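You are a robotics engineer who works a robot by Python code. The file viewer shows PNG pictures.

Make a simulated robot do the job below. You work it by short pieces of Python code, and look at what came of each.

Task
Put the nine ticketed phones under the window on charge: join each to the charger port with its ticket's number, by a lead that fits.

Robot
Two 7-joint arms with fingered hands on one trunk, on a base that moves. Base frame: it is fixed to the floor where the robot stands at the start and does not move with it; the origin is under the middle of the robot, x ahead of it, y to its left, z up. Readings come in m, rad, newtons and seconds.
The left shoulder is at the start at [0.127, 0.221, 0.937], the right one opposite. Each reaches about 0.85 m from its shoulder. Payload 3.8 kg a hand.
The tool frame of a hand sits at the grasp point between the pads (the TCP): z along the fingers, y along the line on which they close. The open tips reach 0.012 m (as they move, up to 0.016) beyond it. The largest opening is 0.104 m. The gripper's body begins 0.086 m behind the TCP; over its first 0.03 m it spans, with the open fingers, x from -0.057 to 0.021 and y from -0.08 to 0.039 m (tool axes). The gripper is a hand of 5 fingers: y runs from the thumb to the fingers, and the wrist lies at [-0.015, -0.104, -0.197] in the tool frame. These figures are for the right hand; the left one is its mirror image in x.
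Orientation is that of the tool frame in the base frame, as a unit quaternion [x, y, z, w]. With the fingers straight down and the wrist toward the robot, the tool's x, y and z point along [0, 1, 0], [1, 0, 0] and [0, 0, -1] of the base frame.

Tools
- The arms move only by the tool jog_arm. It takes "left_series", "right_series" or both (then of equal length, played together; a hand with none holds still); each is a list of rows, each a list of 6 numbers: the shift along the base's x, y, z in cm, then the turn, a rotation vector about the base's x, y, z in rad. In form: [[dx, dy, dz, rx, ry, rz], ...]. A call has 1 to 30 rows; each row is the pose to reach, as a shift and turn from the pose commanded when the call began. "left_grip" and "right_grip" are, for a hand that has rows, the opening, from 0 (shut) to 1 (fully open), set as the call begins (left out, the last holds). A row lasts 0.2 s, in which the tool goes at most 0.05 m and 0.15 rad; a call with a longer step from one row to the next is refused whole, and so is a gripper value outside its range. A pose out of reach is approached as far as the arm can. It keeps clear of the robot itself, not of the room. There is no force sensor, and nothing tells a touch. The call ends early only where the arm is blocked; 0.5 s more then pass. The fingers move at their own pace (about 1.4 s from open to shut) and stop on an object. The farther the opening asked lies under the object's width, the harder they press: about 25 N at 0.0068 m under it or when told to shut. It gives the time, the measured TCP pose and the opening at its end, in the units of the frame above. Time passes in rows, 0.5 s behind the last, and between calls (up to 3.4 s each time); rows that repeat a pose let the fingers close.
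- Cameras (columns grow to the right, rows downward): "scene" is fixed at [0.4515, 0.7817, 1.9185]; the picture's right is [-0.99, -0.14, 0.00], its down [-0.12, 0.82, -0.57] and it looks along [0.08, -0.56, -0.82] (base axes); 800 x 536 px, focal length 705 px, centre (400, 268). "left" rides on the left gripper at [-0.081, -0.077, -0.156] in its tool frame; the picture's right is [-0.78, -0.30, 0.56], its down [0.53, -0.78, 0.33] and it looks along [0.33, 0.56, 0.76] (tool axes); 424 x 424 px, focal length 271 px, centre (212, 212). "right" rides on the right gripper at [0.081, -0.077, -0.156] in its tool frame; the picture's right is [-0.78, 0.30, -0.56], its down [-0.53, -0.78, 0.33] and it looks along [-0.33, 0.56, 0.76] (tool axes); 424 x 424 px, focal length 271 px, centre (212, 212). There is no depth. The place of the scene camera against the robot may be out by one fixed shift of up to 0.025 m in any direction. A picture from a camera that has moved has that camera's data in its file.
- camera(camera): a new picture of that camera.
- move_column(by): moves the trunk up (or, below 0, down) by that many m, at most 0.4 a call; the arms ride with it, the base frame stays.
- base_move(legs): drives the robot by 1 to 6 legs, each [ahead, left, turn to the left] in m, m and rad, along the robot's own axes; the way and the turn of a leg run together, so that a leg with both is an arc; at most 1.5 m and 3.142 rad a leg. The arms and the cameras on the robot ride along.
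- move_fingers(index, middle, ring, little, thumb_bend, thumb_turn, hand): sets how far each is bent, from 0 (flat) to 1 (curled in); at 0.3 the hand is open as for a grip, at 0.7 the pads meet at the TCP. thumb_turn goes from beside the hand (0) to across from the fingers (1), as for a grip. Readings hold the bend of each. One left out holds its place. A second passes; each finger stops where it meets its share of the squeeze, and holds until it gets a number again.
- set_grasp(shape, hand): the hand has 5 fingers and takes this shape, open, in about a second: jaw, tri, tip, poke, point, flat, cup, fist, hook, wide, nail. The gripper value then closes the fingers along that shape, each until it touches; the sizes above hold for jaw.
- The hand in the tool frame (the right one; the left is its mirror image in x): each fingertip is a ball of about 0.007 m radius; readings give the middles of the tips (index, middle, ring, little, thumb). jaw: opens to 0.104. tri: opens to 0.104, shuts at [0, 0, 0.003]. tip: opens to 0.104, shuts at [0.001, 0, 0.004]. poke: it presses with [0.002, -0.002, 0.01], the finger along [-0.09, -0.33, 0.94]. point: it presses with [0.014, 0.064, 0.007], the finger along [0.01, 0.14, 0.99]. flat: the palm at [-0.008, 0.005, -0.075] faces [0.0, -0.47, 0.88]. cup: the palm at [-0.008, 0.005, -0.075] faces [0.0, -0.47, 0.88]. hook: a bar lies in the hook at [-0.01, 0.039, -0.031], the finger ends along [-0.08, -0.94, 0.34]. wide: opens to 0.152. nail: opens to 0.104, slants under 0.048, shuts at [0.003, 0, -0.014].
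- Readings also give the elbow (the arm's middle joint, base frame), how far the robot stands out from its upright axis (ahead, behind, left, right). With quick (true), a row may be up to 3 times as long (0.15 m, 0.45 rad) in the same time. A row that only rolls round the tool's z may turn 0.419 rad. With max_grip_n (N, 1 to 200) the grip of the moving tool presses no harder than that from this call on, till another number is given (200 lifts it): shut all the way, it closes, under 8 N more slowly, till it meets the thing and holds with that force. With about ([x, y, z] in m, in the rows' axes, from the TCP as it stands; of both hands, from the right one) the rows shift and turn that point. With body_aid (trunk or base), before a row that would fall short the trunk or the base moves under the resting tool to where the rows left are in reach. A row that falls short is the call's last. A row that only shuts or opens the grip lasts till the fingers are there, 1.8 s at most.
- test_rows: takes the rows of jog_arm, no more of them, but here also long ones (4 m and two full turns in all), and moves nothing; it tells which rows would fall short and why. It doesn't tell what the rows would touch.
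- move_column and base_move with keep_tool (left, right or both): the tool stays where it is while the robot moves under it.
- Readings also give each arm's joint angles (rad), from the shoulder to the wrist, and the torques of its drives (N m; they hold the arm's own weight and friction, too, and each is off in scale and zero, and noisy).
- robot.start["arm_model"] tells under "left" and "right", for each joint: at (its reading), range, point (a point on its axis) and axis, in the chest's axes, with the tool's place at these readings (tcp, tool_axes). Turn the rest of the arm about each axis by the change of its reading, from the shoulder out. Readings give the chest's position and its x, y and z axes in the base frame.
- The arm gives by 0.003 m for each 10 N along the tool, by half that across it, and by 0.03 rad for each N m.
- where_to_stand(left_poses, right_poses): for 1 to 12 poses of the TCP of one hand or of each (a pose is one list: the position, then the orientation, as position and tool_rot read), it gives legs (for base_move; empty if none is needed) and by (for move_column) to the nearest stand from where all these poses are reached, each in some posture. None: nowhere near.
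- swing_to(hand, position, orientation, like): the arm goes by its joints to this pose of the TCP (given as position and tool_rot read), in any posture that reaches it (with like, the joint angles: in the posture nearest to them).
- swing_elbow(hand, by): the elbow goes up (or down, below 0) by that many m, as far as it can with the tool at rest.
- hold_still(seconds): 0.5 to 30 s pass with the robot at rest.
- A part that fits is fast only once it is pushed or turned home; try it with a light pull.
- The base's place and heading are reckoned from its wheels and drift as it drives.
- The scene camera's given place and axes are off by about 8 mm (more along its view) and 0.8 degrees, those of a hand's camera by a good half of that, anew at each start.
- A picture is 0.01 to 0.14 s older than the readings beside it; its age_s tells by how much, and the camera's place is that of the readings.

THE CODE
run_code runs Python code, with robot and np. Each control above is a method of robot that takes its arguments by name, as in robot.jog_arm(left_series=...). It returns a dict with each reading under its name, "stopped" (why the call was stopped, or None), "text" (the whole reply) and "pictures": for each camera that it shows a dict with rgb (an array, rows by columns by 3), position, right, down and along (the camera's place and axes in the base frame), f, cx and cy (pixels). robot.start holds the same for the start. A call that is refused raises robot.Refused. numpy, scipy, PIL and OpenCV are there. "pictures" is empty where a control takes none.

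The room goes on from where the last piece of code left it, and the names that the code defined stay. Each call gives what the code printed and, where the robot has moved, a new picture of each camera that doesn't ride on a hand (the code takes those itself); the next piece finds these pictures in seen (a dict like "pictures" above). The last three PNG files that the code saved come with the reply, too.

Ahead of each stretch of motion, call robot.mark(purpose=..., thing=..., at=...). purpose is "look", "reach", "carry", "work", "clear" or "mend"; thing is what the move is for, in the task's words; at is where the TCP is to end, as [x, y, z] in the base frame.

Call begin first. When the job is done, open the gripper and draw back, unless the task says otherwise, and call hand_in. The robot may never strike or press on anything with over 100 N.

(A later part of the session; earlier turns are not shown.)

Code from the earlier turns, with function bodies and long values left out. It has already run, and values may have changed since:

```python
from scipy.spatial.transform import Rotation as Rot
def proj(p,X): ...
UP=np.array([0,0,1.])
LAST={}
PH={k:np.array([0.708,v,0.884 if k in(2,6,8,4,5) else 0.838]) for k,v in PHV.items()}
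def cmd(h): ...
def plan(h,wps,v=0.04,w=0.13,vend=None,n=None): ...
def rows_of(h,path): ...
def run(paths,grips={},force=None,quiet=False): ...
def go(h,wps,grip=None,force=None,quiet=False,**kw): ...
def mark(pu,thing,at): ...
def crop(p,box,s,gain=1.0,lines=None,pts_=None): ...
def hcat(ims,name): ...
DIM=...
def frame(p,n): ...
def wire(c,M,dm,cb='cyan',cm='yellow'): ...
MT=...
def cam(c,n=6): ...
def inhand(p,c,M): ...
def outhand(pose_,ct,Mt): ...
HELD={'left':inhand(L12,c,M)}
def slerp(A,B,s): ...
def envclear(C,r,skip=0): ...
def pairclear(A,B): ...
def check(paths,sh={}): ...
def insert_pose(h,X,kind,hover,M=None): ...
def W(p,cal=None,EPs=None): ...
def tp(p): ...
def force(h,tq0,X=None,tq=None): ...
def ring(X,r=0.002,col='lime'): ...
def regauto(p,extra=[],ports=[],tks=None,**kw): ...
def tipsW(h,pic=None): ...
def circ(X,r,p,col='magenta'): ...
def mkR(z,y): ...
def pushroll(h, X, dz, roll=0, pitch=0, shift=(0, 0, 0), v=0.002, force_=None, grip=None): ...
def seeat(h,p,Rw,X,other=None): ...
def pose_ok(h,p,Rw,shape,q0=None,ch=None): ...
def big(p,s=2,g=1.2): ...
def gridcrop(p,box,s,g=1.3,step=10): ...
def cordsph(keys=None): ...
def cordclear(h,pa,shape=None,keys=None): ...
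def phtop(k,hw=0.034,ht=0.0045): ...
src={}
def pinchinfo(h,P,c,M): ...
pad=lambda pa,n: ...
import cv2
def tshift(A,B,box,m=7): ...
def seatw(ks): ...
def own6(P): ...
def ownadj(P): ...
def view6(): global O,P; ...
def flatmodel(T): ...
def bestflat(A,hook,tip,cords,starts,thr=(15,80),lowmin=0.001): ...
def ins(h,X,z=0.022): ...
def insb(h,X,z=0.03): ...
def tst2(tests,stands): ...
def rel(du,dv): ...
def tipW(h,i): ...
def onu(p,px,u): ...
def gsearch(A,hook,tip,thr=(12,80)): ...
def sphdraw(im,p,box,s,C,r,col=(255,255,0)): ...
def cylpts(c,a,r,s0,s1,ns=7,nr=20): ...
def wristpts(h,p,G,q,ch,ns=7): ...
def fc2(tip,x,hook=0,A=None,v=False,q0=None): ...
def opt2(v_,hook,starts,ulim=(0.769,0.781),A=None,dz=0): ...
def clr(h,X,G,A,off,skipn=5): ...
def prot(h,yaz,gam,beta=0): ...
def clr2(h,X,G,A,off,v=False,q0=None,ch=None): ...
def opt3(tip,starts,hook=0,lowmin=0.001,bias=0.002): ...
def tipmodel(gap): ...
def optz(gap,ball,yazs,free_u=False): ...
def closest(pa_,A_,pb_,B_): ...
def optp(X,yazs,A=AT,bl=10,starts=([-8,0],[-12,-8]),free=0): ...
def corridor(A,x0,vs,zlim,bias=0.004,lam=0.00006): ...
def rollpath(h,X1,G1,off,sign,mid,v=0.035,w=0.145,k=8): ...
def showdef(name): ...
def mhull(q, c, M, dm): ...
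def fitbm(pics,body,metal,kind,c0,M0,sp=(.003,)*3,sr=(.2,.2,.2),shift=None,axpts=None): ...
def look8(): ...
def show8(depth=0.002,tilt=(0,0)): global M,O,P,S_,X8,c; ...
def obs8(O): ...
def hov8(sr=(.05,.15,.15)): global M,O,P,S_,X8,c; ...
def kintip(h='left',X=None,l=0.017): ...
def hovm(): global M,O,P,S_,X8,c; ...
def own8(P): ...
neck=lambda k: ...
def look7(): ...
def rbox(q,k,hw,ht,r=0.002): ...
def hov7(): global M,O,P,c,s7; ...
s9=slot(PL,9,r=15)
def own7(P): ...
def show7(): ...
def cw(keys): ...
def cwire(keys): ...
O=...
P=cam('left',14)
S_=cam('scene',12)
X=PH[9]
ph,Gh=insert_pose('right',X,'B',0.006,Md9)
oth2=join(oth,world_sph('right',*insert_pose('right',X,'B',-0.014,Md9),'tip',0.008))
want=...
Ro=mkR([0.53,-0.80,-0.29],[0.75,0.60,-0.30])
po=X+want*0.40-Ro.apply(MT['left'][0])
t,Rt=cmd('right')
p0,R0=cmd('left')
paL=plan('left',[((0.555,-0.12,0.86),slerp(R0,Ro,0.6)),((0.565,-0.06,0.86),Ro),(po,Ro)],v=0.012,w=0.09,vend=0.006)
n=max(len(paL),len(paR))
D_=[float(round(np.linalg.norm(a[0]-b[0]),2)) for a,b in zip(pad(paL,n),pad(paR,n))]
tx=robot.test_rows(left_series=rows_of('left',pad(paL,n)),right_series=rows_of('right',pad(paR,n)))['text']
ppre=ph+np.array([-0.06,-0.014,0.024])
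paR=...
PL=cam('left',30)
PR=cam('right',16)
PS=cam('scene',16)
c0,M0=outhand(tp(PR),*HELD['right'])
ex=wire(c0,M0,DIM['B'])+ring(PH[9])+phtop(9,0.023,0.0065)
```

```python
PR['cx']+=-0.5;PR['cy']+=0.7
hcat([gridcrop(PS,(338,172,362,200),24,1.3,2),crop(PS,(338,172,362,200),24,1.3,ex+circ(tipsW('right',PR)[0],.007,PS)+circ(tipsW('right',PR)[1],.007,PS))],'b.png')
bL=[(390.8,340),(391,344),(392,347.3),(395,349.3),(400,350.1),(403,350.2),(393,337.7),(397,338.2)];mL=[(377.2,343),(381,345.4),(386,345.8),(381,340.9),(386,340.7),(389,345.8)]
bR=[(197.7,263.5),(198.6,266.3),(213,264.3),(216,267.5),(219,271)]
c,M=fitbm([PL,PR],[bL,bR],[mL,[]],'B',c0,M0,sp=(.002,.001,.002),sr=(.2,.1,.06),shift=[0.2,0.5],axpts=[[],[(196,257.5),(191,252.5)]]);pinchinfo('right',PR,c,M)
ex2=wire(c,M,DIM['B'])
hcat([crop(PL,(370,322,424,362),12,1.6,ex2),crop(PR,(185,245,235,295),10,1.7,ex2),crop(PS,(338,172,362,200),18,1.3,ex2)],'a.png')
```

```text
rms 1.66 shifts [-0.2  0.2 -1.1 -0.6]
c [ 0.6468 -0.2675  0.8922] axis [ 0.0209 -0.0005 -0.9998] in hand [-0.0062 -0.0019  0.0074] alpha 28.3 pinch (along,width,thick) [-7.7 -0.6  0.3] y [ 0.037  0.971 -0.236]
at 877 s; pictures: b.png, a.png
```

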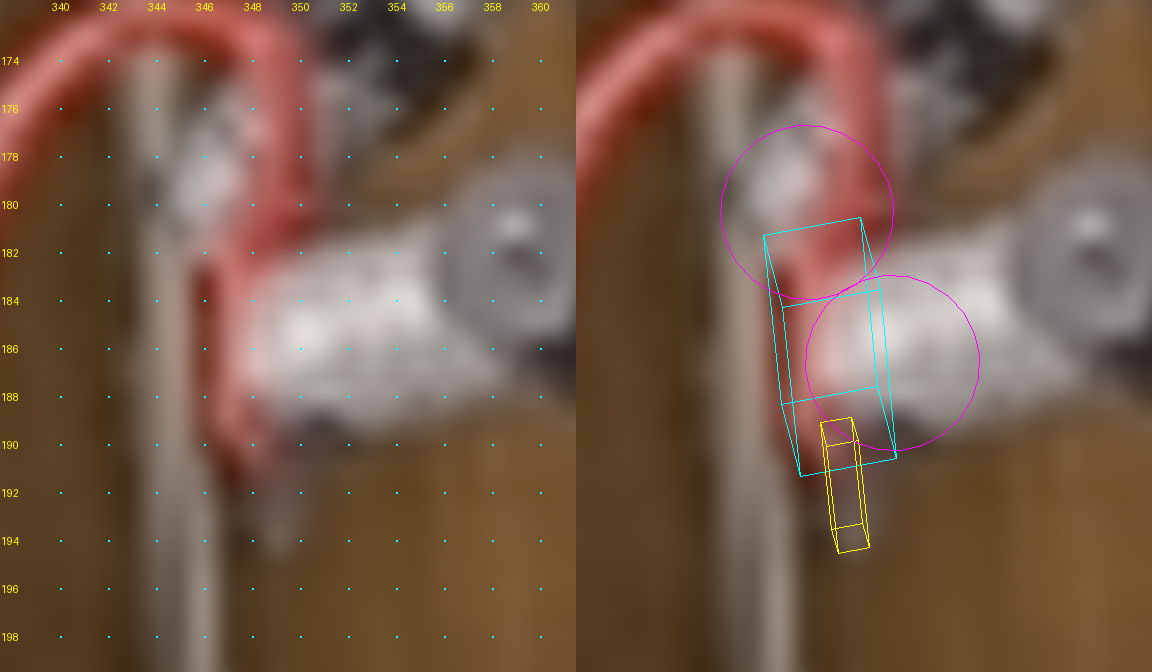

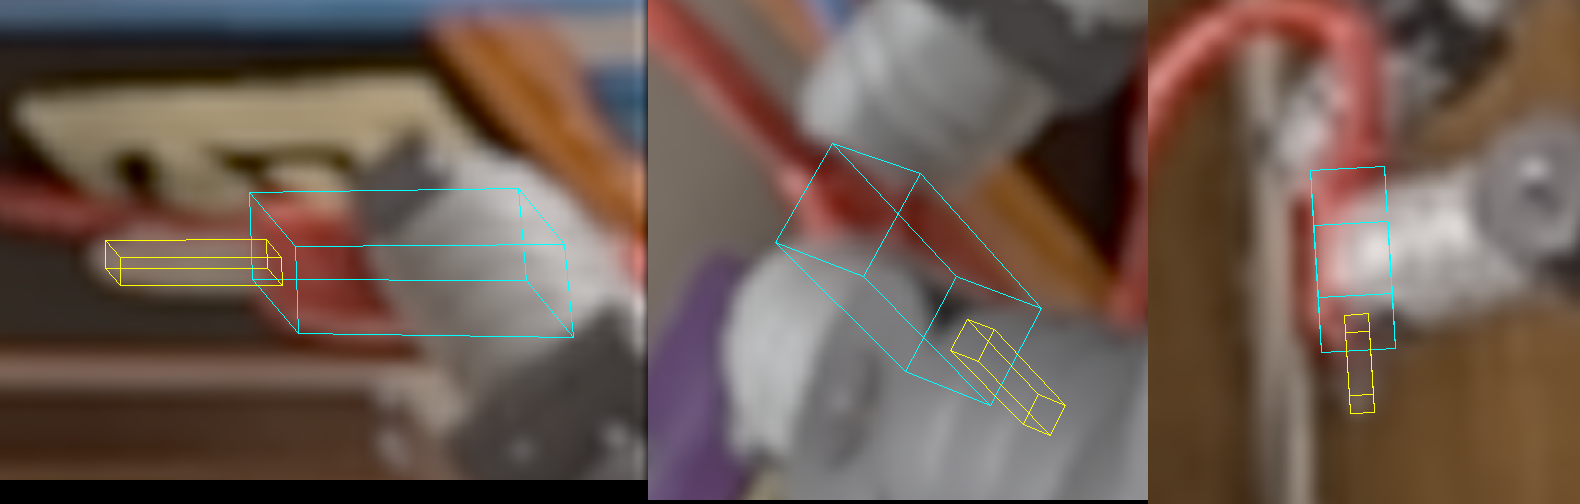

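```python
HELD['right']=inhand(PR,c,M);OREF={k:PL[k] for k in PL}
Md9=frame(-UP,Gh.apply(HELD['right'][1][:,2]));Md9=Rot.from_euler('z',-3,degrees=True).as_matrix()@Md9
ph,Gh=insert_pose('right',PH[9],'B',0.004,Md9);ph=ph+np.array([0,-0.0012,0.0005])
paR=plan('right',[(ph+np.array([-0.014,-0.002,0.008]),Gh),(ph,Gh)],v=0.012,vend=0.004);check({'right':paR},{'right':('tip',0.008),'left':('tip',0.013)});cordclear('right',paR,('tip',0.008));print(Gh.apply([0,0,1]))
run({'right':paR})
def look9():
    P=cam('right',16);O=cam('left',30)
    for kk in('position','right','down','along','pose','ep','adj'):
        if kk in OREF: O[kk]=OREF[kk]
    s=tshift(OREF,O,(175,140,230,195))[0];O['cx']=OREF['cx']+s[0];O['cy']=OREF['cy']+s[1]
    s9=tshift(OREF,O,(337,298,353,313))[0]-s;print('obs shift',s,'phone shift px',s9);return P,O,s9
def hov9():
    global P,O,c,M,s9,S_
    P,O,s9=look9();S_=cam('scene',14);P['cx']+=-0.5;P['cy']+=0.7;c,M=outhand(tp(P),*HELD['right']);print('kin',np.round(1e3*(c+M[:,0]*0.02345-PH[9]),1));ex=wire(c,M,DIM['B'])+ring(PH[9])
    hcat([gridcrop(O,(340,280,380,310),18,1.7,5),crop(O,(340,280,380,310),18,1.7,ex)],'a.png')
    hcat([gridcrop(P,(195,245,250,320),9,1.7,5),crop(P,(195,245,250,320),9,1.7,ex+phtop(9,0.023,0.0065)),crop(S_,(308,182,338,220),18,1.3,ex),crop(S_,(308,182,338,220),18,1.3)],'b.png')
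hov9();hcat([big(O,2,1.4),big(P,2,1.4)],'c.png')
```

```text
right n 8 err 0.0000 margin 0.42 |j6| 1.46 body ((0.0147, 6, 'ph5'), 7) fingers ((0.0092, 1, 'ph5'), 6) q [ 2.32  0.2  -1.93  1.31 -2.36  1.46 -0.12]
between (0.1147, 7)
cords right (0.0097, 7, 2, [0.696, -0.308, 0.897])
[ 0.8632  0.173  -0.4744]
right at [ 0.7024 -0.2578  0.8762] off mm [-0.3  1.8 -1. ] mrad [-1. -4.  4.] gap 0.0038 idx [0.0008 0.0065 0.0044] thb [ 0.0003 -0.0122  0.0027] q [ 2.26  0.21 -1.86  1.3  -2.43  1.48 -0.16] tq [16.   -0.06  6.64 -1.08 -0.91  0.14  0.  ]
obs shift [0.125 0.   ] phone shift px [-0.375  0.   ]
kin [0.9 1.2 2.7]
at 879 s; pictures: scene, a.png, c.png
```

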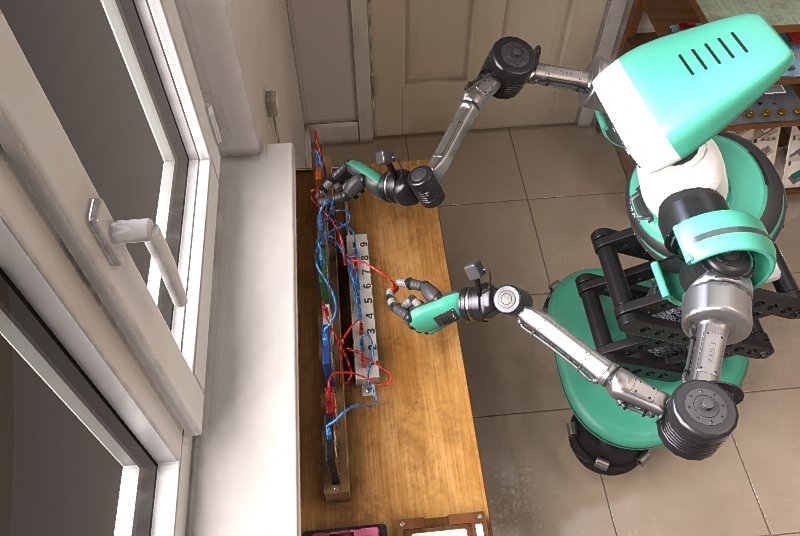

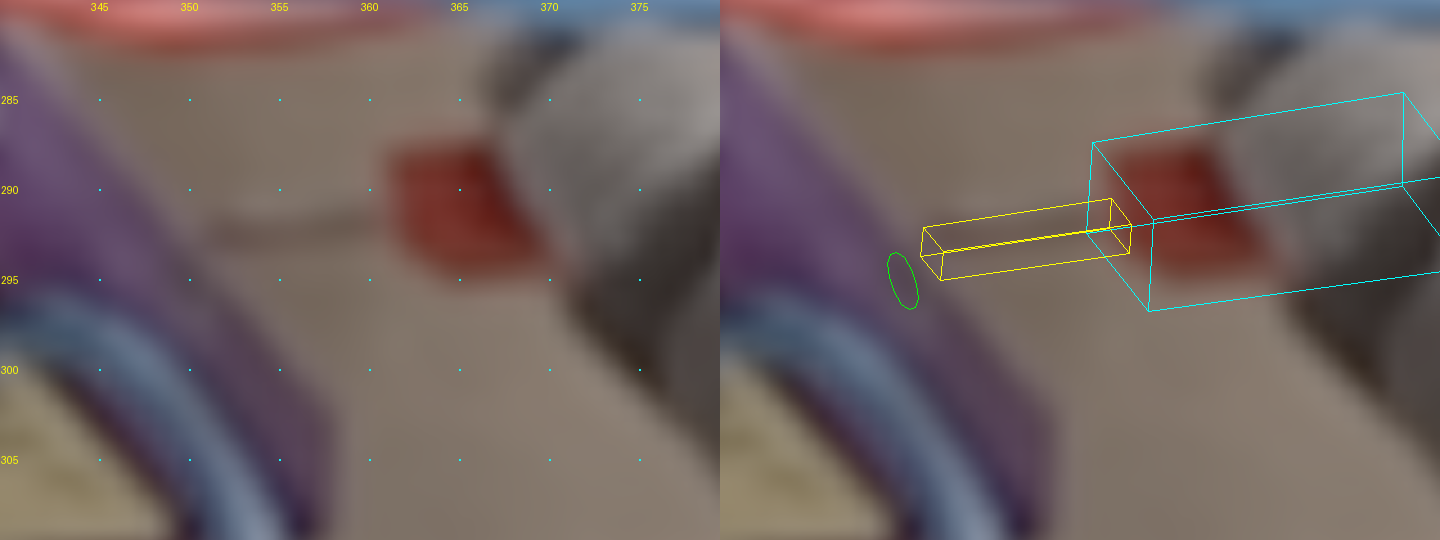

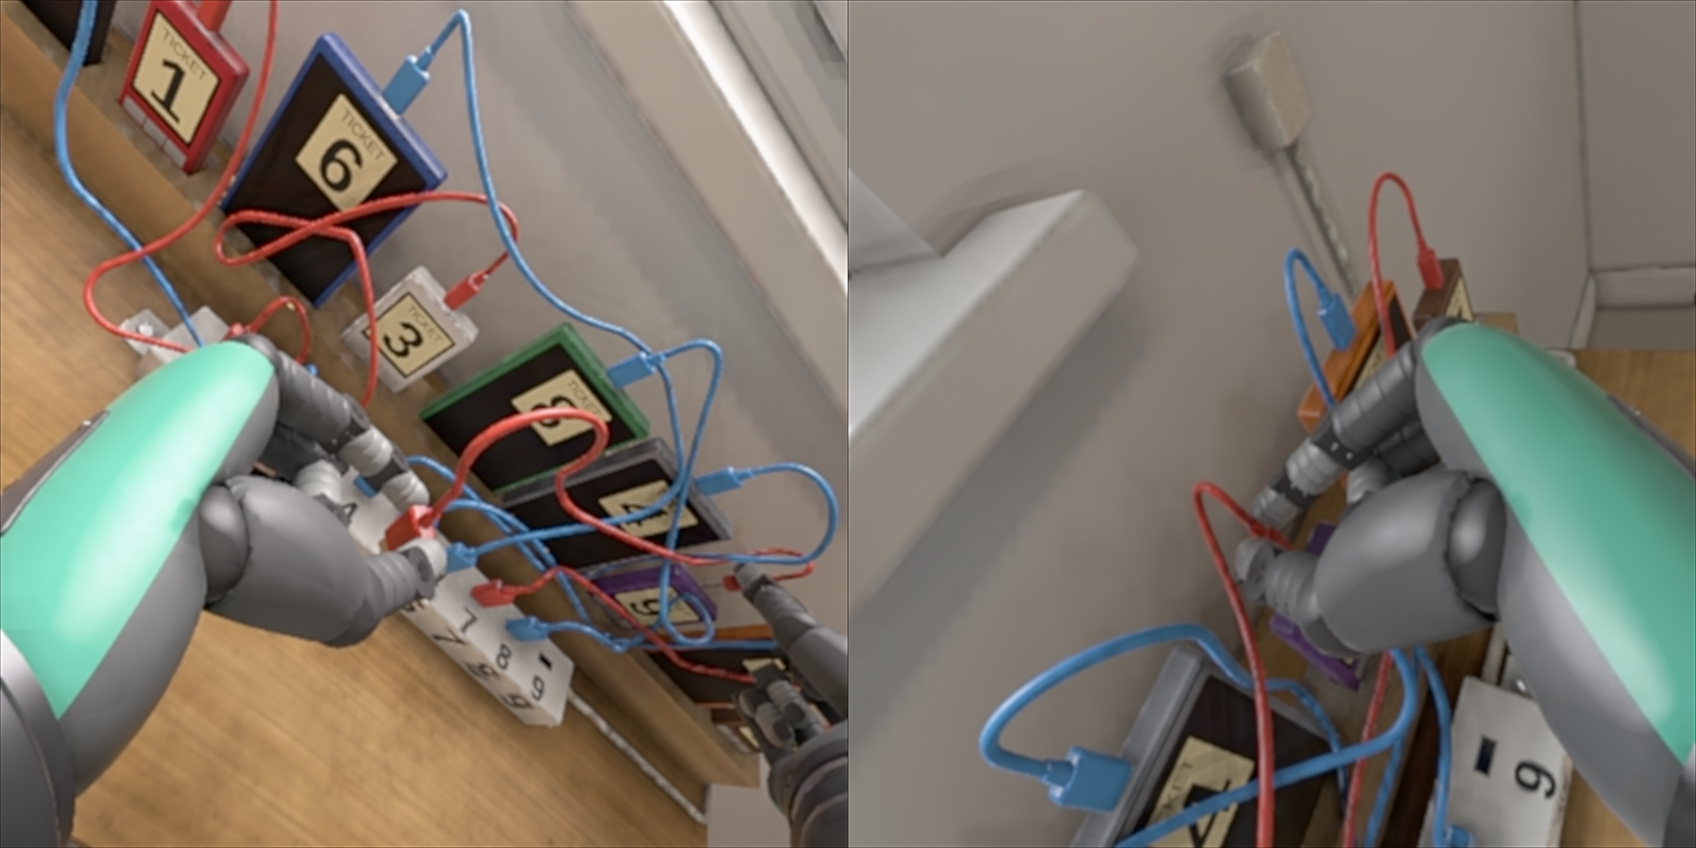

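```python
ex=wire(c,M,DIM['B'])+ring(PH[9])
hcat([gridcrop(P,(195,245,255,335),8,1.7,5),crop(P,(195,245,255,335),8,1.7,ex+phtop(9,0.023,0.0065))],'a.png')
hcat([gridcrop(S_,(308,182,338,220),20,1.3,2),crop(S_,(308,182,338,220),20,1.3,ex+phtop(9,0.023,0.0065))],'b.png')
for nm,Q in(('O',O),('P',P),('S',S_)): print(nm,np.round(proj(W(Q),PH[9]),2),[np.round(proj(W(Q),PH[9]+e*0.001)-proj(W(Q),PH[9]),2) for e in np.eye(3)])
```

```text
O [349.66 295.11] [array([ 0.04, -0.65]), array([-0.42, -0.48]), array([ 0.77, -0.11])]
P [227.19 286.39] [array([-1.06, -0.35]), array([-0.53,  1.18]), array([-0.51, -0.54])]
S [321.3 210.1] [array([-0.5 ,  0.04]), array([0.02, 0.38]), array([-0.05, -0.32])]
at 879 s; pictures: a.png, b.png
```

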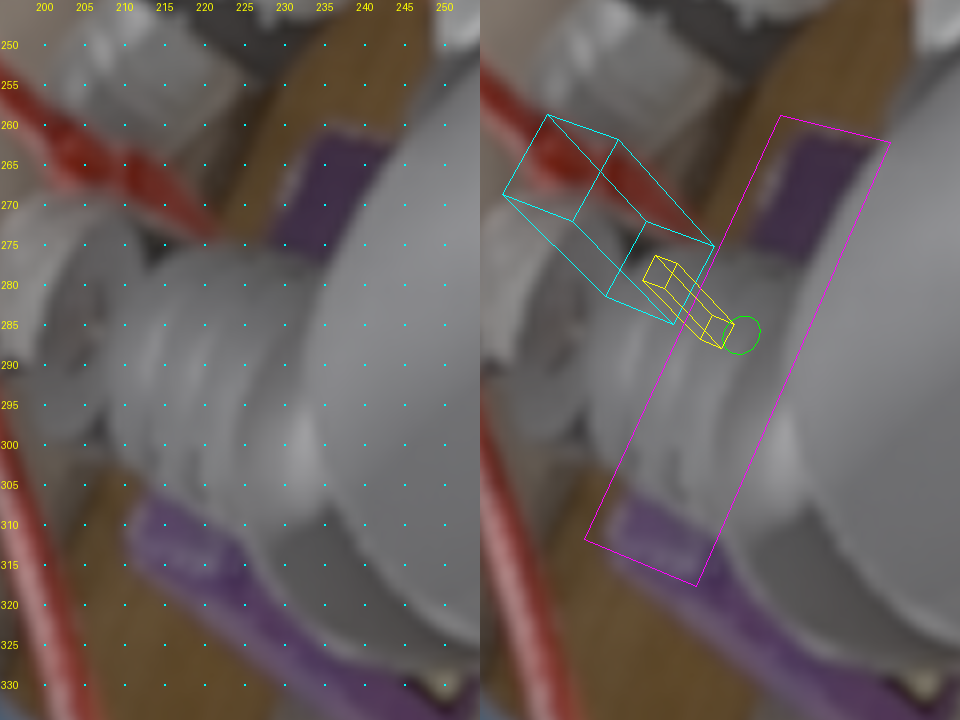

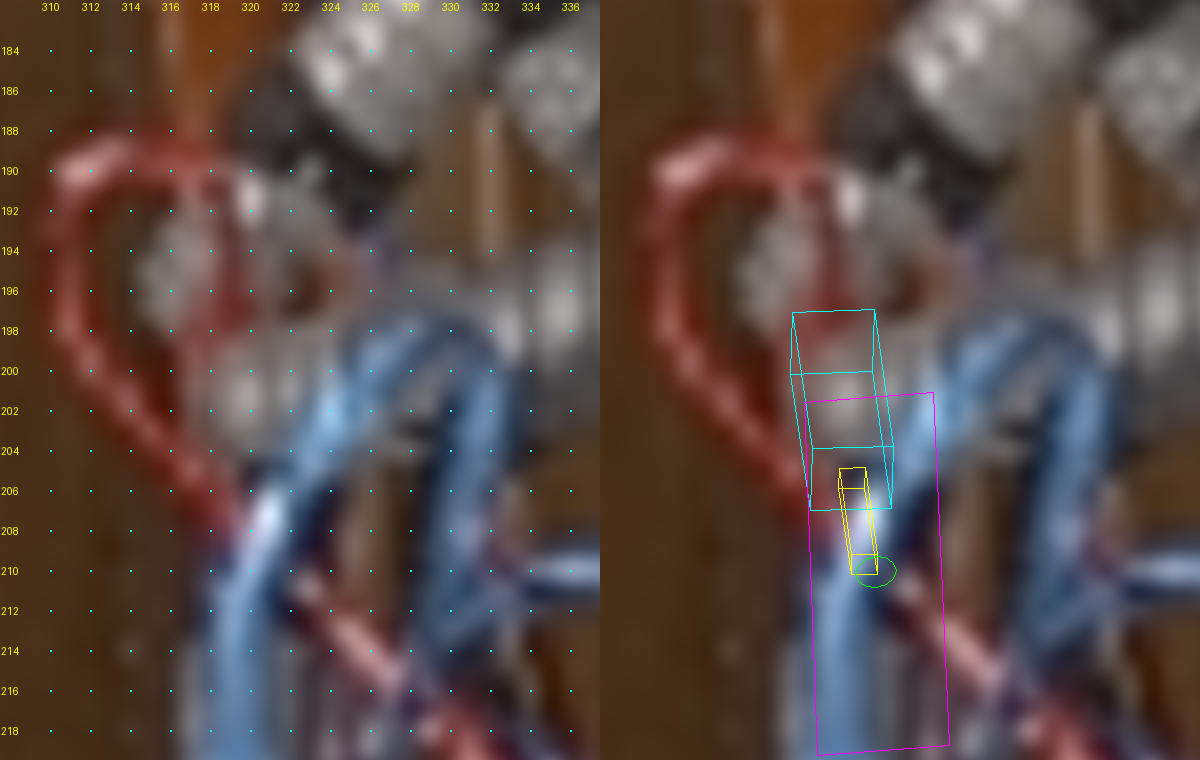

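```python
def stretch(Q,box,sc,lo,hi,step=2):
    Q2=dict(Q);a=Q['rgb'].astype(float);Q2['rgb']=np.clip((a-lo)/(hi-lo)*255,0,255).astype(np.uint8);return gridcrop(Q2,box,sc,1.0,step)
print(O['rgb'][286:298,355].tolist())
hcat([stretch(O,(344,282,376,302),28,55,105),stretch(O,(366,272,412,300),19,20,170)],'a.png')
hcat([gridcrop(P,(180,238,228,282),17,1.6,4),gridcrop(PR,(180,238,228,282),17,1.6,4)],'b.png')
```

```text
[[78.30000305175781, 63.766666412353516, 53.06666564941406], [77.43333435058594, 63.266666412353516, 52.233333587646484], [77.30000305175781, 63.099998474121094, 52.33333206176758], [76.46666717529297, 62.66666793823242, 52.20000076293945], [77.43333435058594, 64.13333129882812, 54.70000076293945], [77.36666870117188, 63.93333435058594, 56.099998474121094], [63.36666488647461, 49.20000076293945, 42.79999923706055], [60.766666412353516, 45.86666488647461, 39.16666793823242], [68.0999984741211, 53.599998474121094, 45.900001525878906], [68.0999984741211, 54.66666793823242, 46.56666564941406], [67.0, 54.16666793823242, 46.86666488647461], [67.23332977294922, 54.766666412353516, 49.53333282470703]]
at 879 s; pictures: a.png, b.png
```

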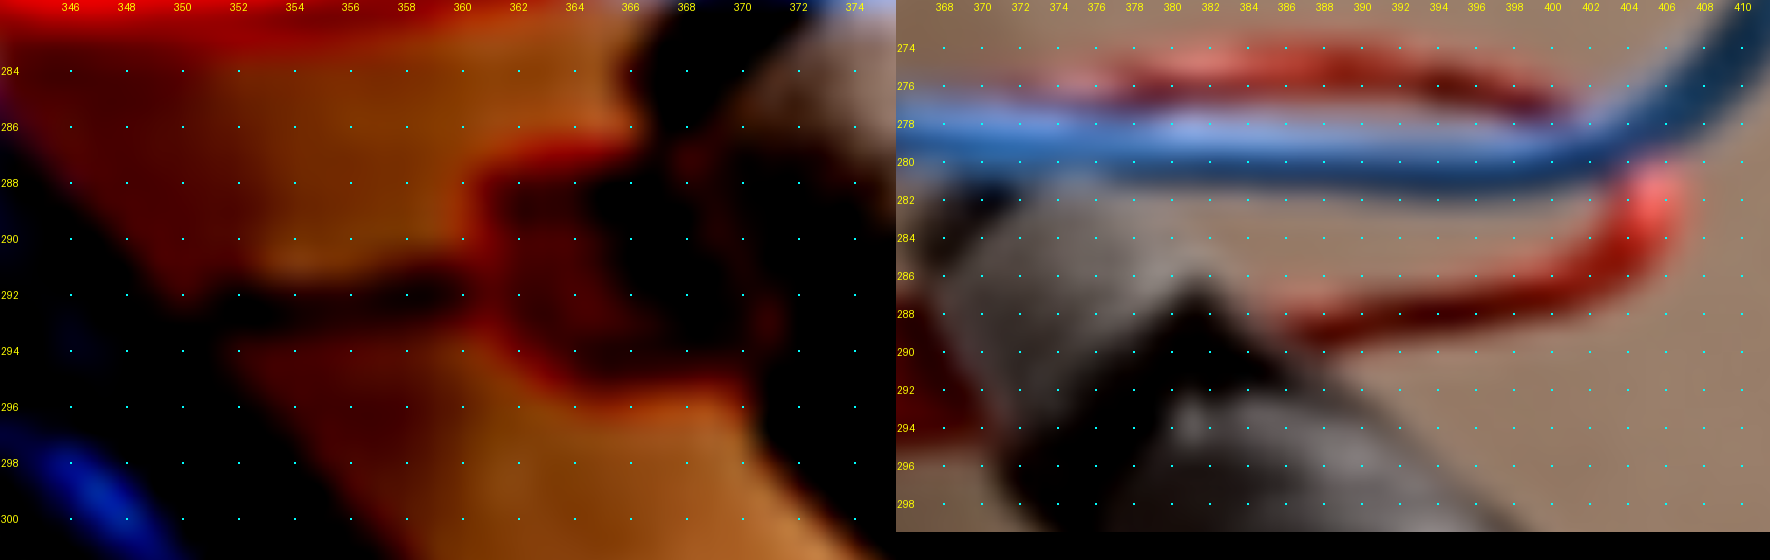

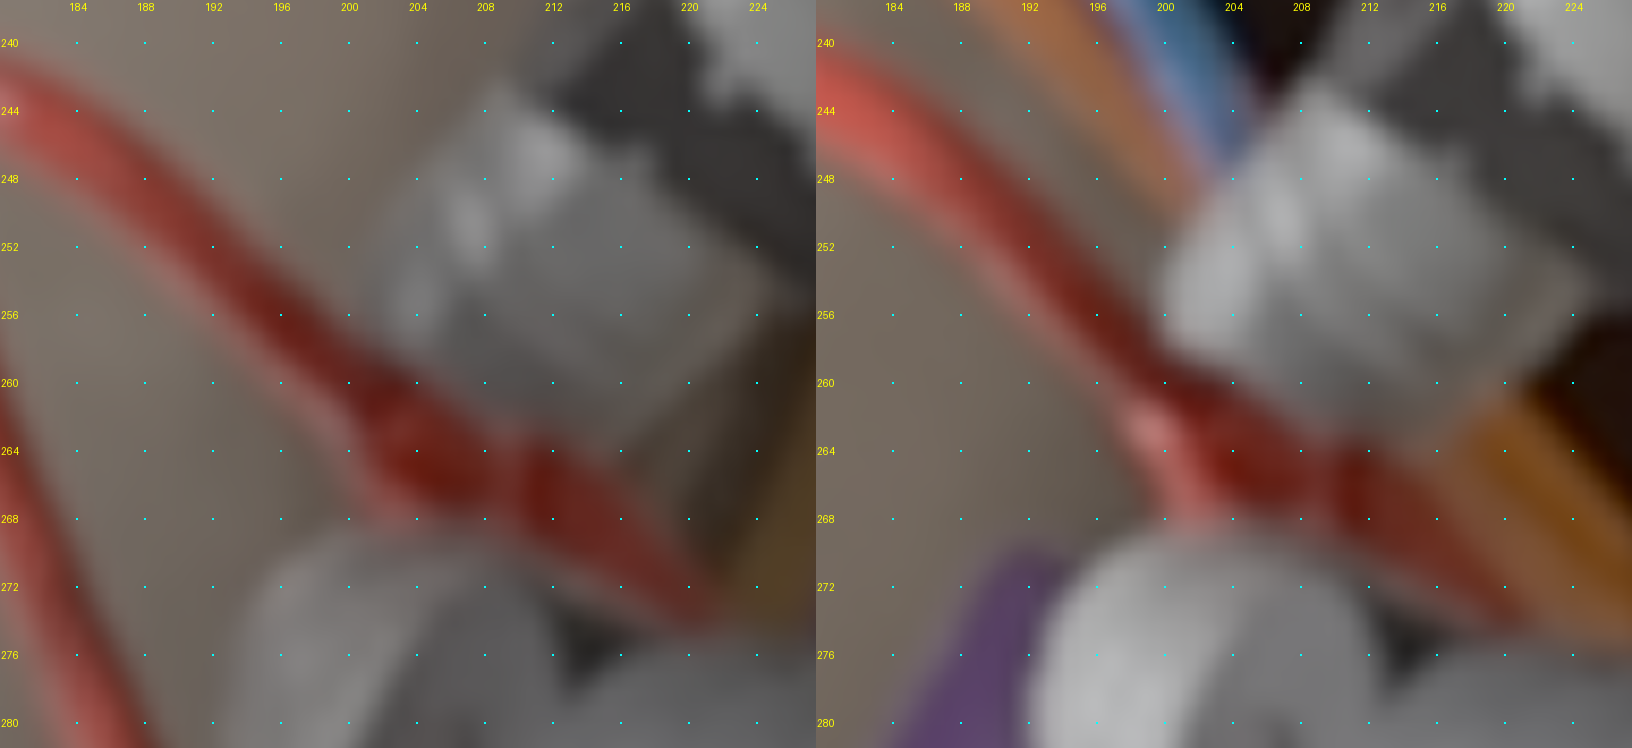

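```python
c0,M0=outhand(tp(P),*HELD['right'])
bO=[(360.5,289),(360.6,291.5),(361.5,294),(364,295.3),(368,295.2),(362.5,287.3),(365,286.9)]
bP=[(199.3,265),(200.3,267.5),(213.5,264.0),(216.3,266.3),(219.3,269.6),(221.8,273.3)]
for sh in(0.3,0.6):
    c,M=fitbm([O,P],[bO,bP],[[],[]],'B',c0,M0,sp=(.0015,.001,.0015),sr=(.15,.06,.05),shift=[0.01,sh],axpts=[[(353,292.25),(356,291.95),(359,291.7),(390,288.3),(395,287.7)],[(198,259.5),(194,255.3),(190,251.3)]]);pinchinfo('right',P,c,M);tip=c+M[:,0]*0.02345-PH[9];print('tip',np.round(1e3*tip,1))
ex=wire(c,M,DIM['B'])+ring(PH[9]);hcat([crop(O,(344,278,400,304),14,1.7,ex),crop(P,(185,245,240,295),10,1.7,ex),crop(S_,(308,182,338,220),13,1.3,ex)],'a.png')
```

```text
rms 0.77 shifts [-0.  -0.   0.1 -0.1]
c [ 0.7072 -0.2545  0.8666] axis [ 0.0781 -0.0504 -0.9957] in hand [-0.0059 -0.0016  0.0078] alpha 31.9 pinch (along,width,thick) [-7.8 -0.5  0.1] y [0.099 0.994 0.043]
tip [ 3.2 -0.1  2.8]
rms 0.76 shifts [-0.  -0.   0.2 -0.2]
c [ 0.7071 -0.2544  0.8667] axis [ 0.0771 -0.0498 -0.9958] in hand [-0.0059 -0.0018  0.0077] alpha 31.8 pinch (along,width,thick) [-7.7 -0.3  0.1] y [0.098 0.994 0.048]
tip [3.1 0.  2.9]
at 879 s; pictures: a.png
```

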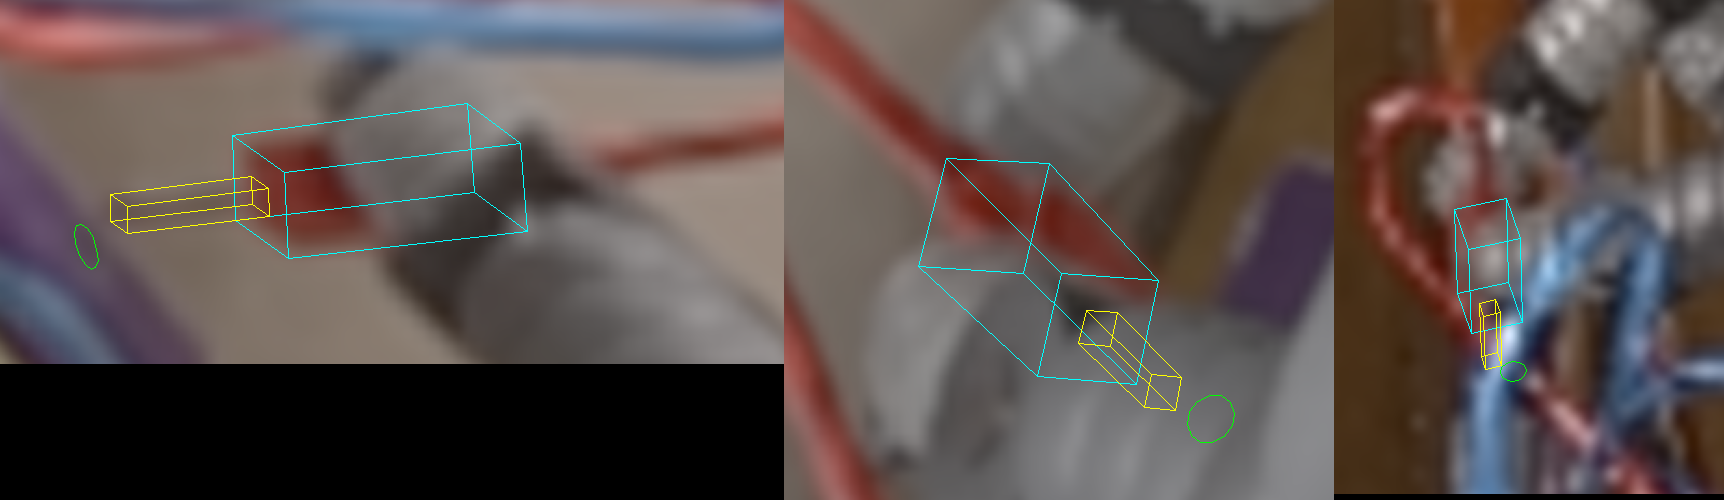

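```python
M=frame([0.072,-0.04,-1],M[:,2]);c=PH[9]+np.array([0.0029,0.0002,0.0029])-M[:,0]*0.02345;HELD['right']=inhand(P,c,M);tip=c+M[:,0]*0.02345
t,Rt=cmd('right');dR=Rot.from_euler('z',-3,degrees=True)*Rot.from_rotvec(np.cross(M[:,0],-UP))
tn=PH[9]+UP*0.0010+dR.apply(t-tip);Rn=dR*Rt
for dz in(0,0.016):
    q,e,m,sp=pose_ok('right',tn-UP*dz,Rn,('tip',0.018 if dz else 0.006));print('m%.2f'%m,envclear(*sp),' '.join('c%d %.3f'%(k,pairclear(sp,cordsph([k]))) for k in(4,5,7,8)))
mark('work','round plug into phone 9',tn-UP*0.016)
go('right',[(tn,Rn)],v=0.002,w=0.04)
def hov9():
    global P,O,c,M,s9,S_
    P,O,s9=look9();P['cx']+=-0.5;P['cy']+=0.7;c,M=outhand(tp(P),*HELD['right']);print('kin',np.round(1e3*(c+M[:,0]*0.02345-PH[9]),1),np.round(M[:,0],3));ex=wire(c,M,DIM['B'])+ring(PH[9])+[(PH[9],PH[9]+UP*0.06,'white')]
    hcat([gridcrop(O,(340,280,376,306),22,2.2,2),crop(O,(340,275,400,310),16,2.2,ex)],'a.png')
    hcat([gridcrop(P,(195,245,255,335),7,1.7,5),crop(P,(195,245,255,335),7,1.7,ex+phtop(9,0.023,0.0065))],'b.png')
hov9()
```

```text
m0.52 (0.0091, 1, 'ph5') c4 0.007 c5 0.011 c7 0.045 c8 0.012
m0.53 (0.0032, 1, 'ph5') c4 0.009 c5 0.004 c7 0.032 c8 0.008
right at [ 0.7028 -0.2594  0.8745] off mm [ 0.9  1.5 -0.9] mrad [-2.  0.  3.] gap 0.0038 idx [0.0008 0.0065 0.0044] thb [ 0.0003 -0.0122  0.0027] q [ 2.26  0.18 -1.82  1.23 -2.35  1.52 -0.2 ] tq [16.1  -0.8   6.49 -1.52 -0.8   0.25  0.  ]
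obs shift [0.25  0.125] phone shift px [-0.375 -0.125]
kin [0.7 0.3 1.5] [-0.003 -0.001 -1.   ]
at 880 s; pictures: scene, a.png, b.png
```

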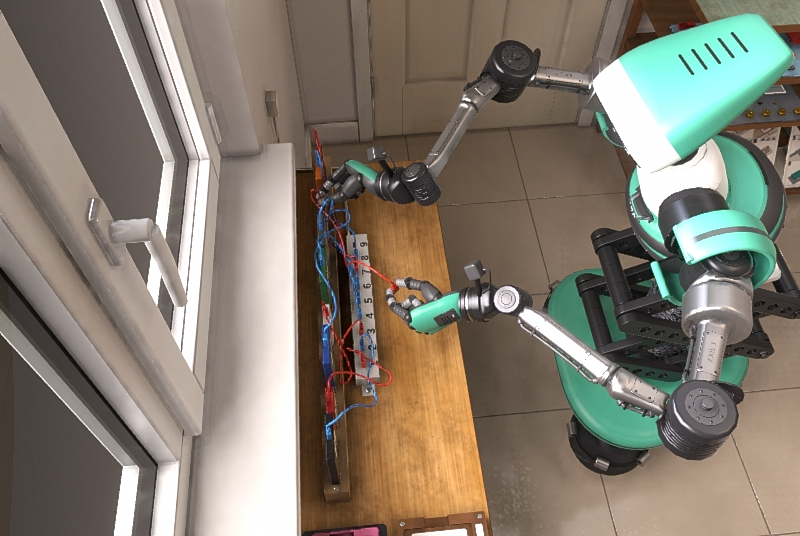

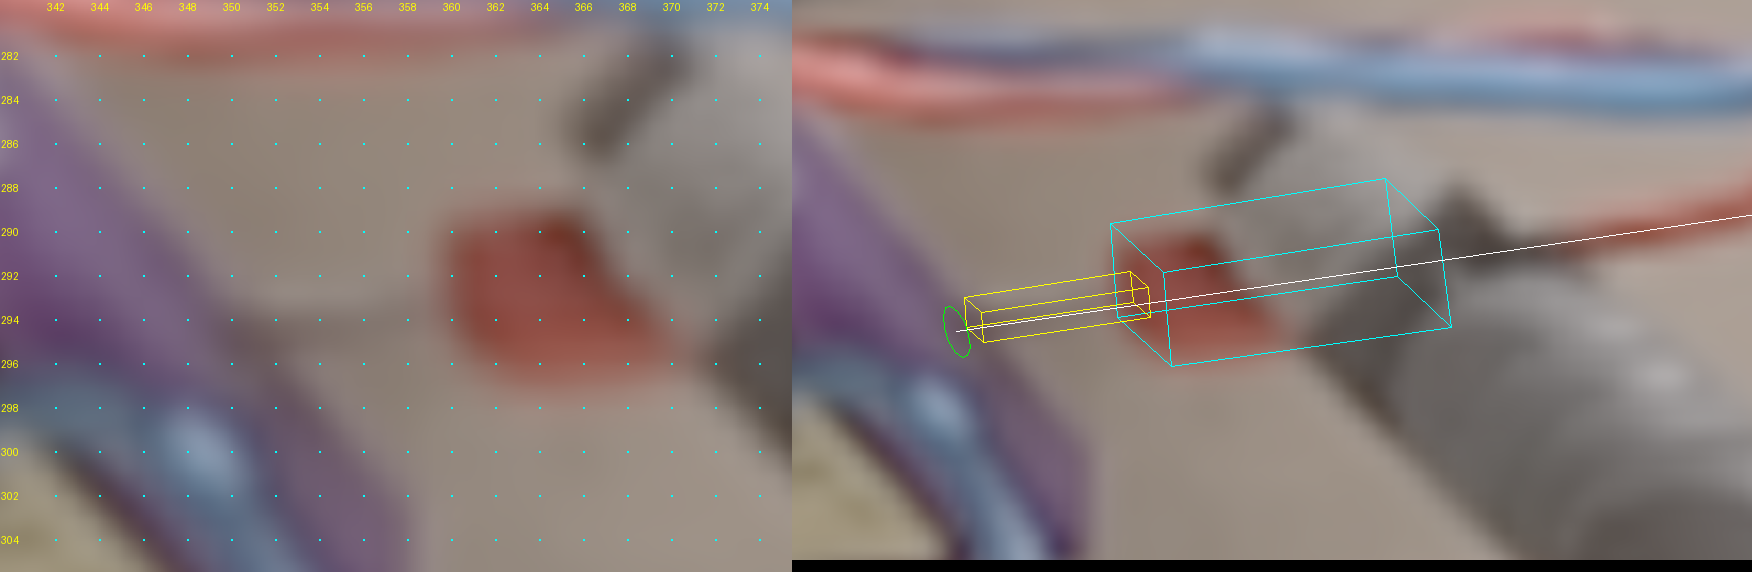

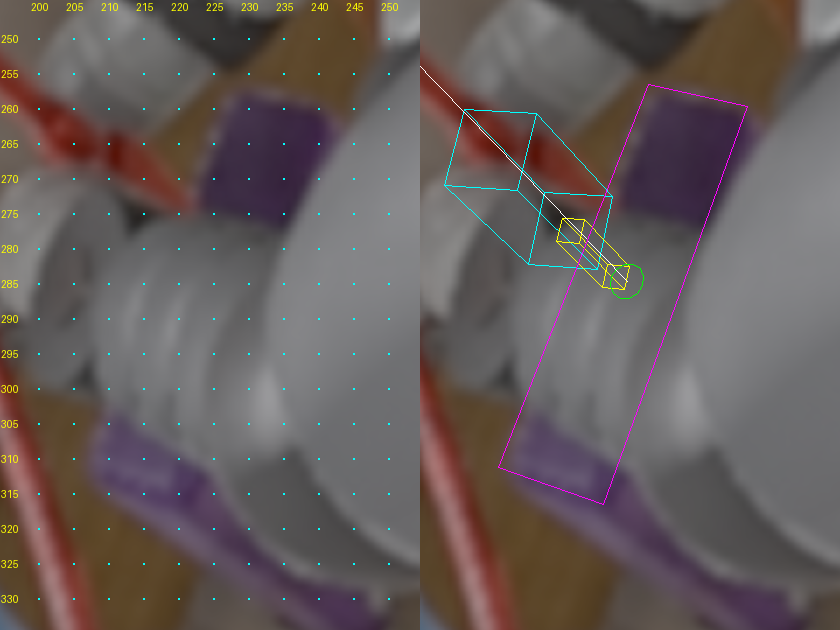

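```python
tq0=np.array(LAST['right_joint torques']);t,Rt=cmd('right')
run({'right':[(t+np.array([-0.0003+0.00008*i,-0.0002,-0.0016*i]),Rt) for i in range(1,6)]});print(force('right',tq0,PH[9]))
hov9()
```

```text
right at [ 0.7027 -0.2595  0.869 ] off mm [0.6 1.6 1.6] mrad [-1. -4.  1.] gap 0.0038 idx [0.0019 0.0067 0.0048] thb [ 0.0011 -0.0119  0.0029] q [ 2.25  0.18 -1.82  1.23 -2.36  1.52 -0.19] tq [13.83 -1.52  5.55 -0.63 -0.29 -0.07 -0.12]
(array([-0.9, -1.1,  3.5]), array([ 0.02, -0.01, -0.21,  0.24, -0.12,  0.  , -0.02]))
obs shift [0. 0.] phone shift px [-1.25 -0.25]
kin [ 0.8 -0.5 -4.6] [ 0.001 -0.    -1.   ]
at 881 s; pictures: scene, a.png, b.png
```

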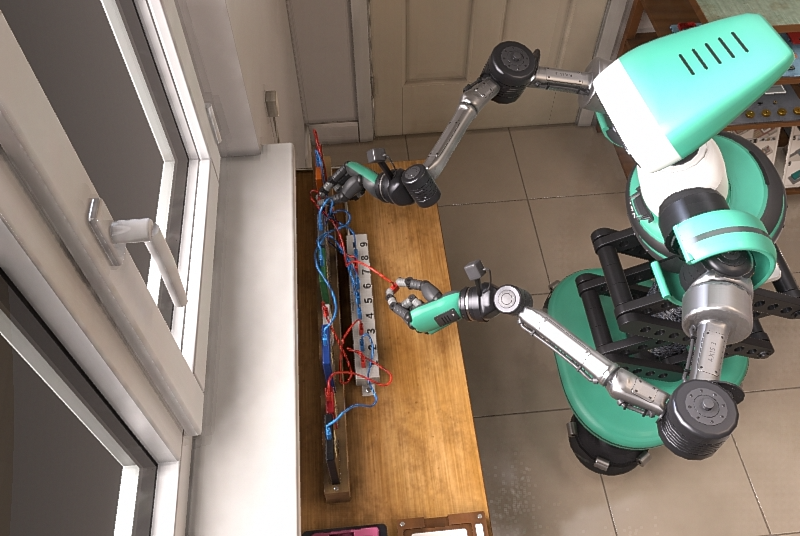

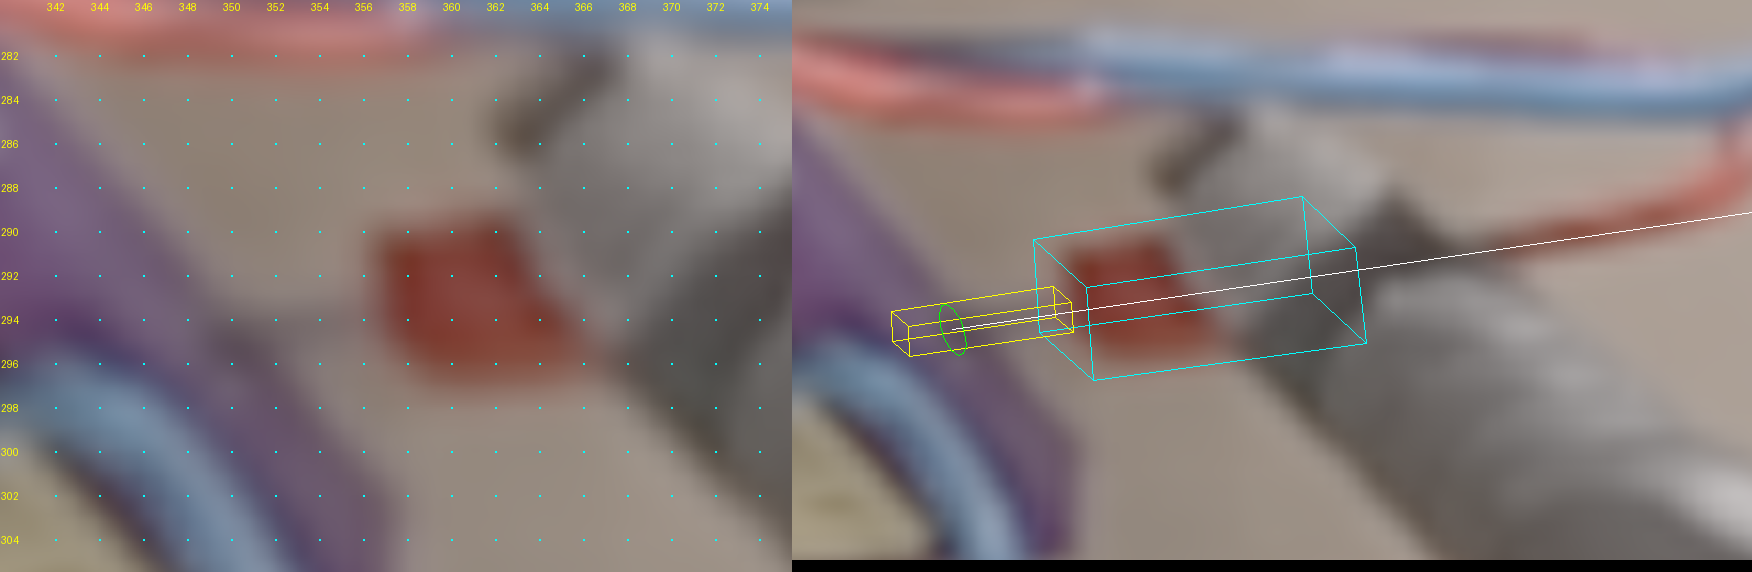

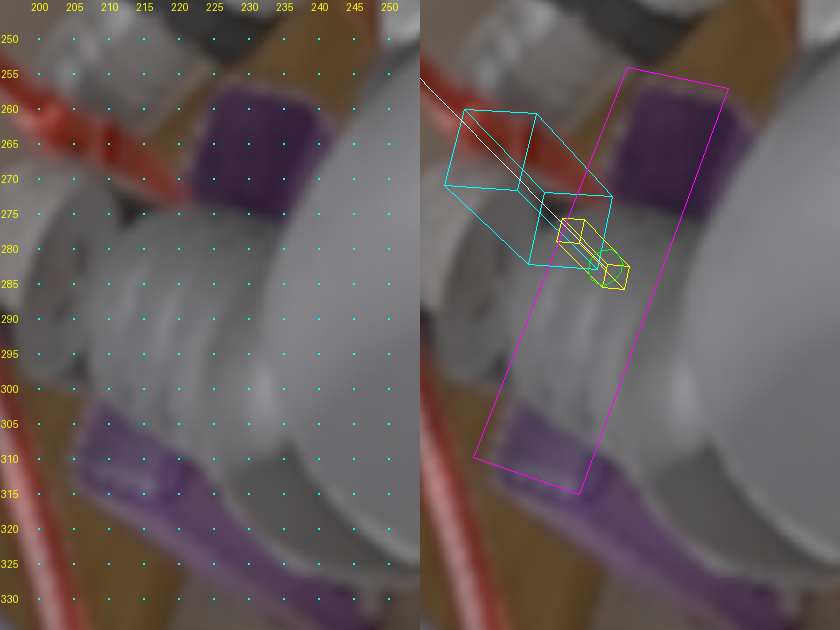

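```python
O2=cam('left',60)
def st2(Q,box,sc,lo,hi,sharp=1.0):
    a=np.asarray(Q['rgb'],np.float32);b=a+sharp*(a-cv2.GaussianBlur(a,(0,0),1.0));Q2=dict(Q);Q2['rgb']=np.clip((b-lo)/(hi-lo)*255,0,255).astype(np.uint8);return gridcrop(Q2,box,sc,1.0,2)
hcat([st2(OREF,(340,284,364,306),34,25,100),st2(O2,(340,284,364,306),34,20,90)],'a.png')
print(tshift(OREF,O2,(175,140,230,195))[0],tshift(OREF,O2,(304,287,330,312))[0],tshift(OREF,O2,(354,299,362,310))[0])
for k in (712,713,714): print(src[k][:200])
```

```text
[0. 0.] [-0.75  -0.375] [-4.25  -4.625]
tq0=np.array(LAST['right_joint torques']);t,Rt=cmd('right')
run({'right':[(t+np.array([0.00022*i,0.00005*i,-0.0016*i]),Rt) for i in range(1,6)]});print(force('right',tq0,PH[7]))
hov7()
pushroll('right',PH[7],0.011,shift=(0.0012,0.0006,0),v=0.002,force_=16,grip=0);print(force('right',tq0,PH[7]))
hov7()
pushroll('right',PH[7],0.0035,shift=(-0.0005,-0.0005,0),v=0.0018);print(force('right',tq0,PH[7]))
hov7();Oa=O
pushroll('right',PH[7],-0.0155,shift=(0.0,-0.0005,0),v=0.004);print(force('right',tq0,PH[7
at 881 s; pictures: a.png
```

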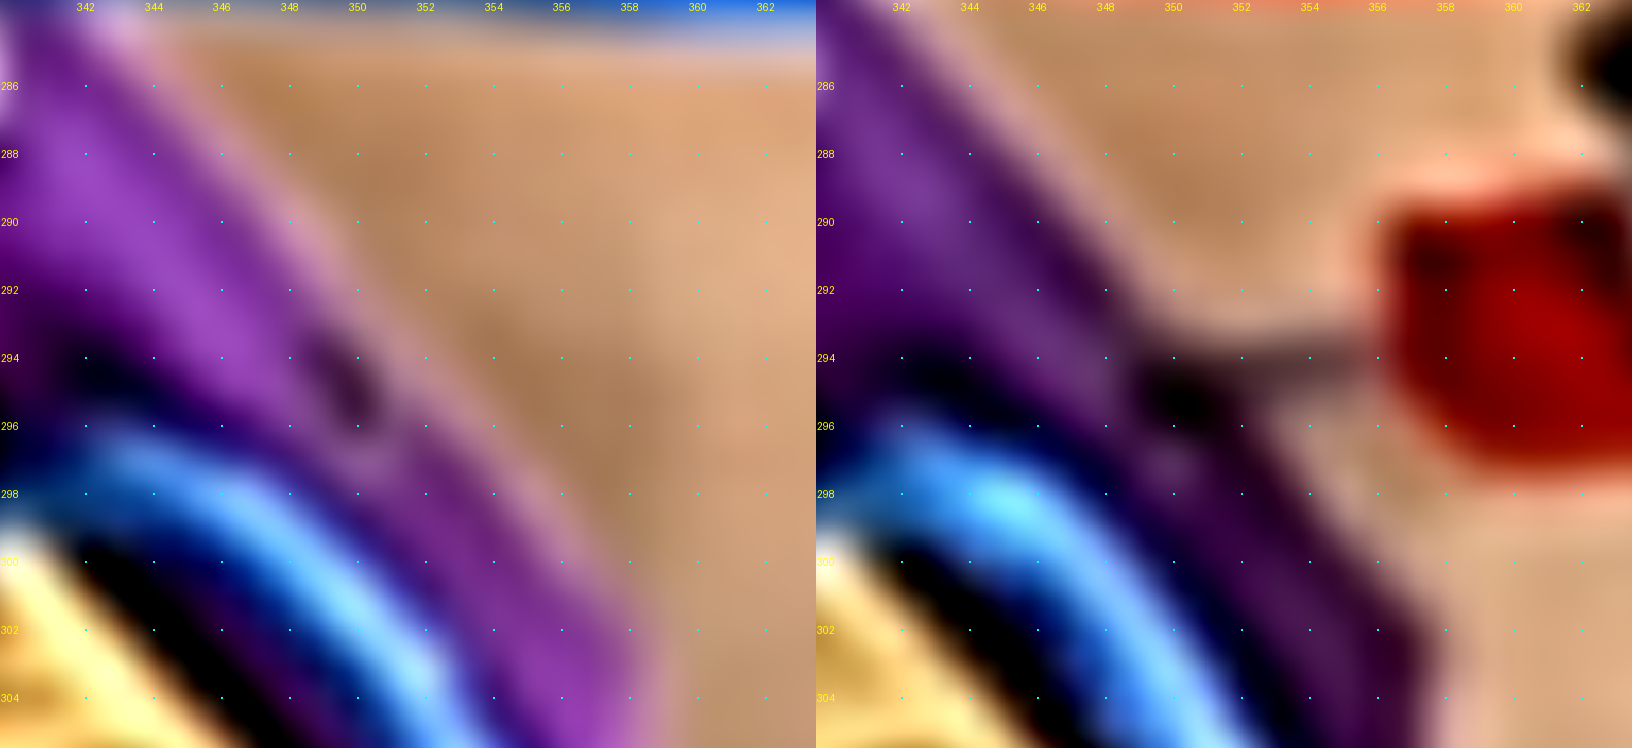

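```python
pushroll('right',PH[9],0.006,shift=(-0.0003,0.0002,0),v=0.0016,force_=16,grip=0);print(force('right',tq0,PH[9]))
hov9()
```

```text
right at [ 0.7019 -0.2603  0.8648] off mm [0.1 0.7 3.4] mrad [-0. -4. -0.] gap 0.0028 idx [0.0009 0.0065 0.004 ] thb [ 0.0026 -0.0105  0.0027] q [ 2.24  0.18 -1.83  1.23 -2.36  1.52 -0.18] tq [11.43 -1.54  4.75  0.02  0.63  0.09 -0.33]
(array([ 0.8, -0.9,  6.9]), array([ 0.05,  0.22, -0.03,  0.15, -0.05, -0.03, -0.04]))
obs shift [0.    0.125] phone shift px [-1.625 -0.25 ]
kin [ 0.3 -1.5 -8.2] [ 0.  0. -1.]
at 882 s; pictures: scene, a.png, b.png
```

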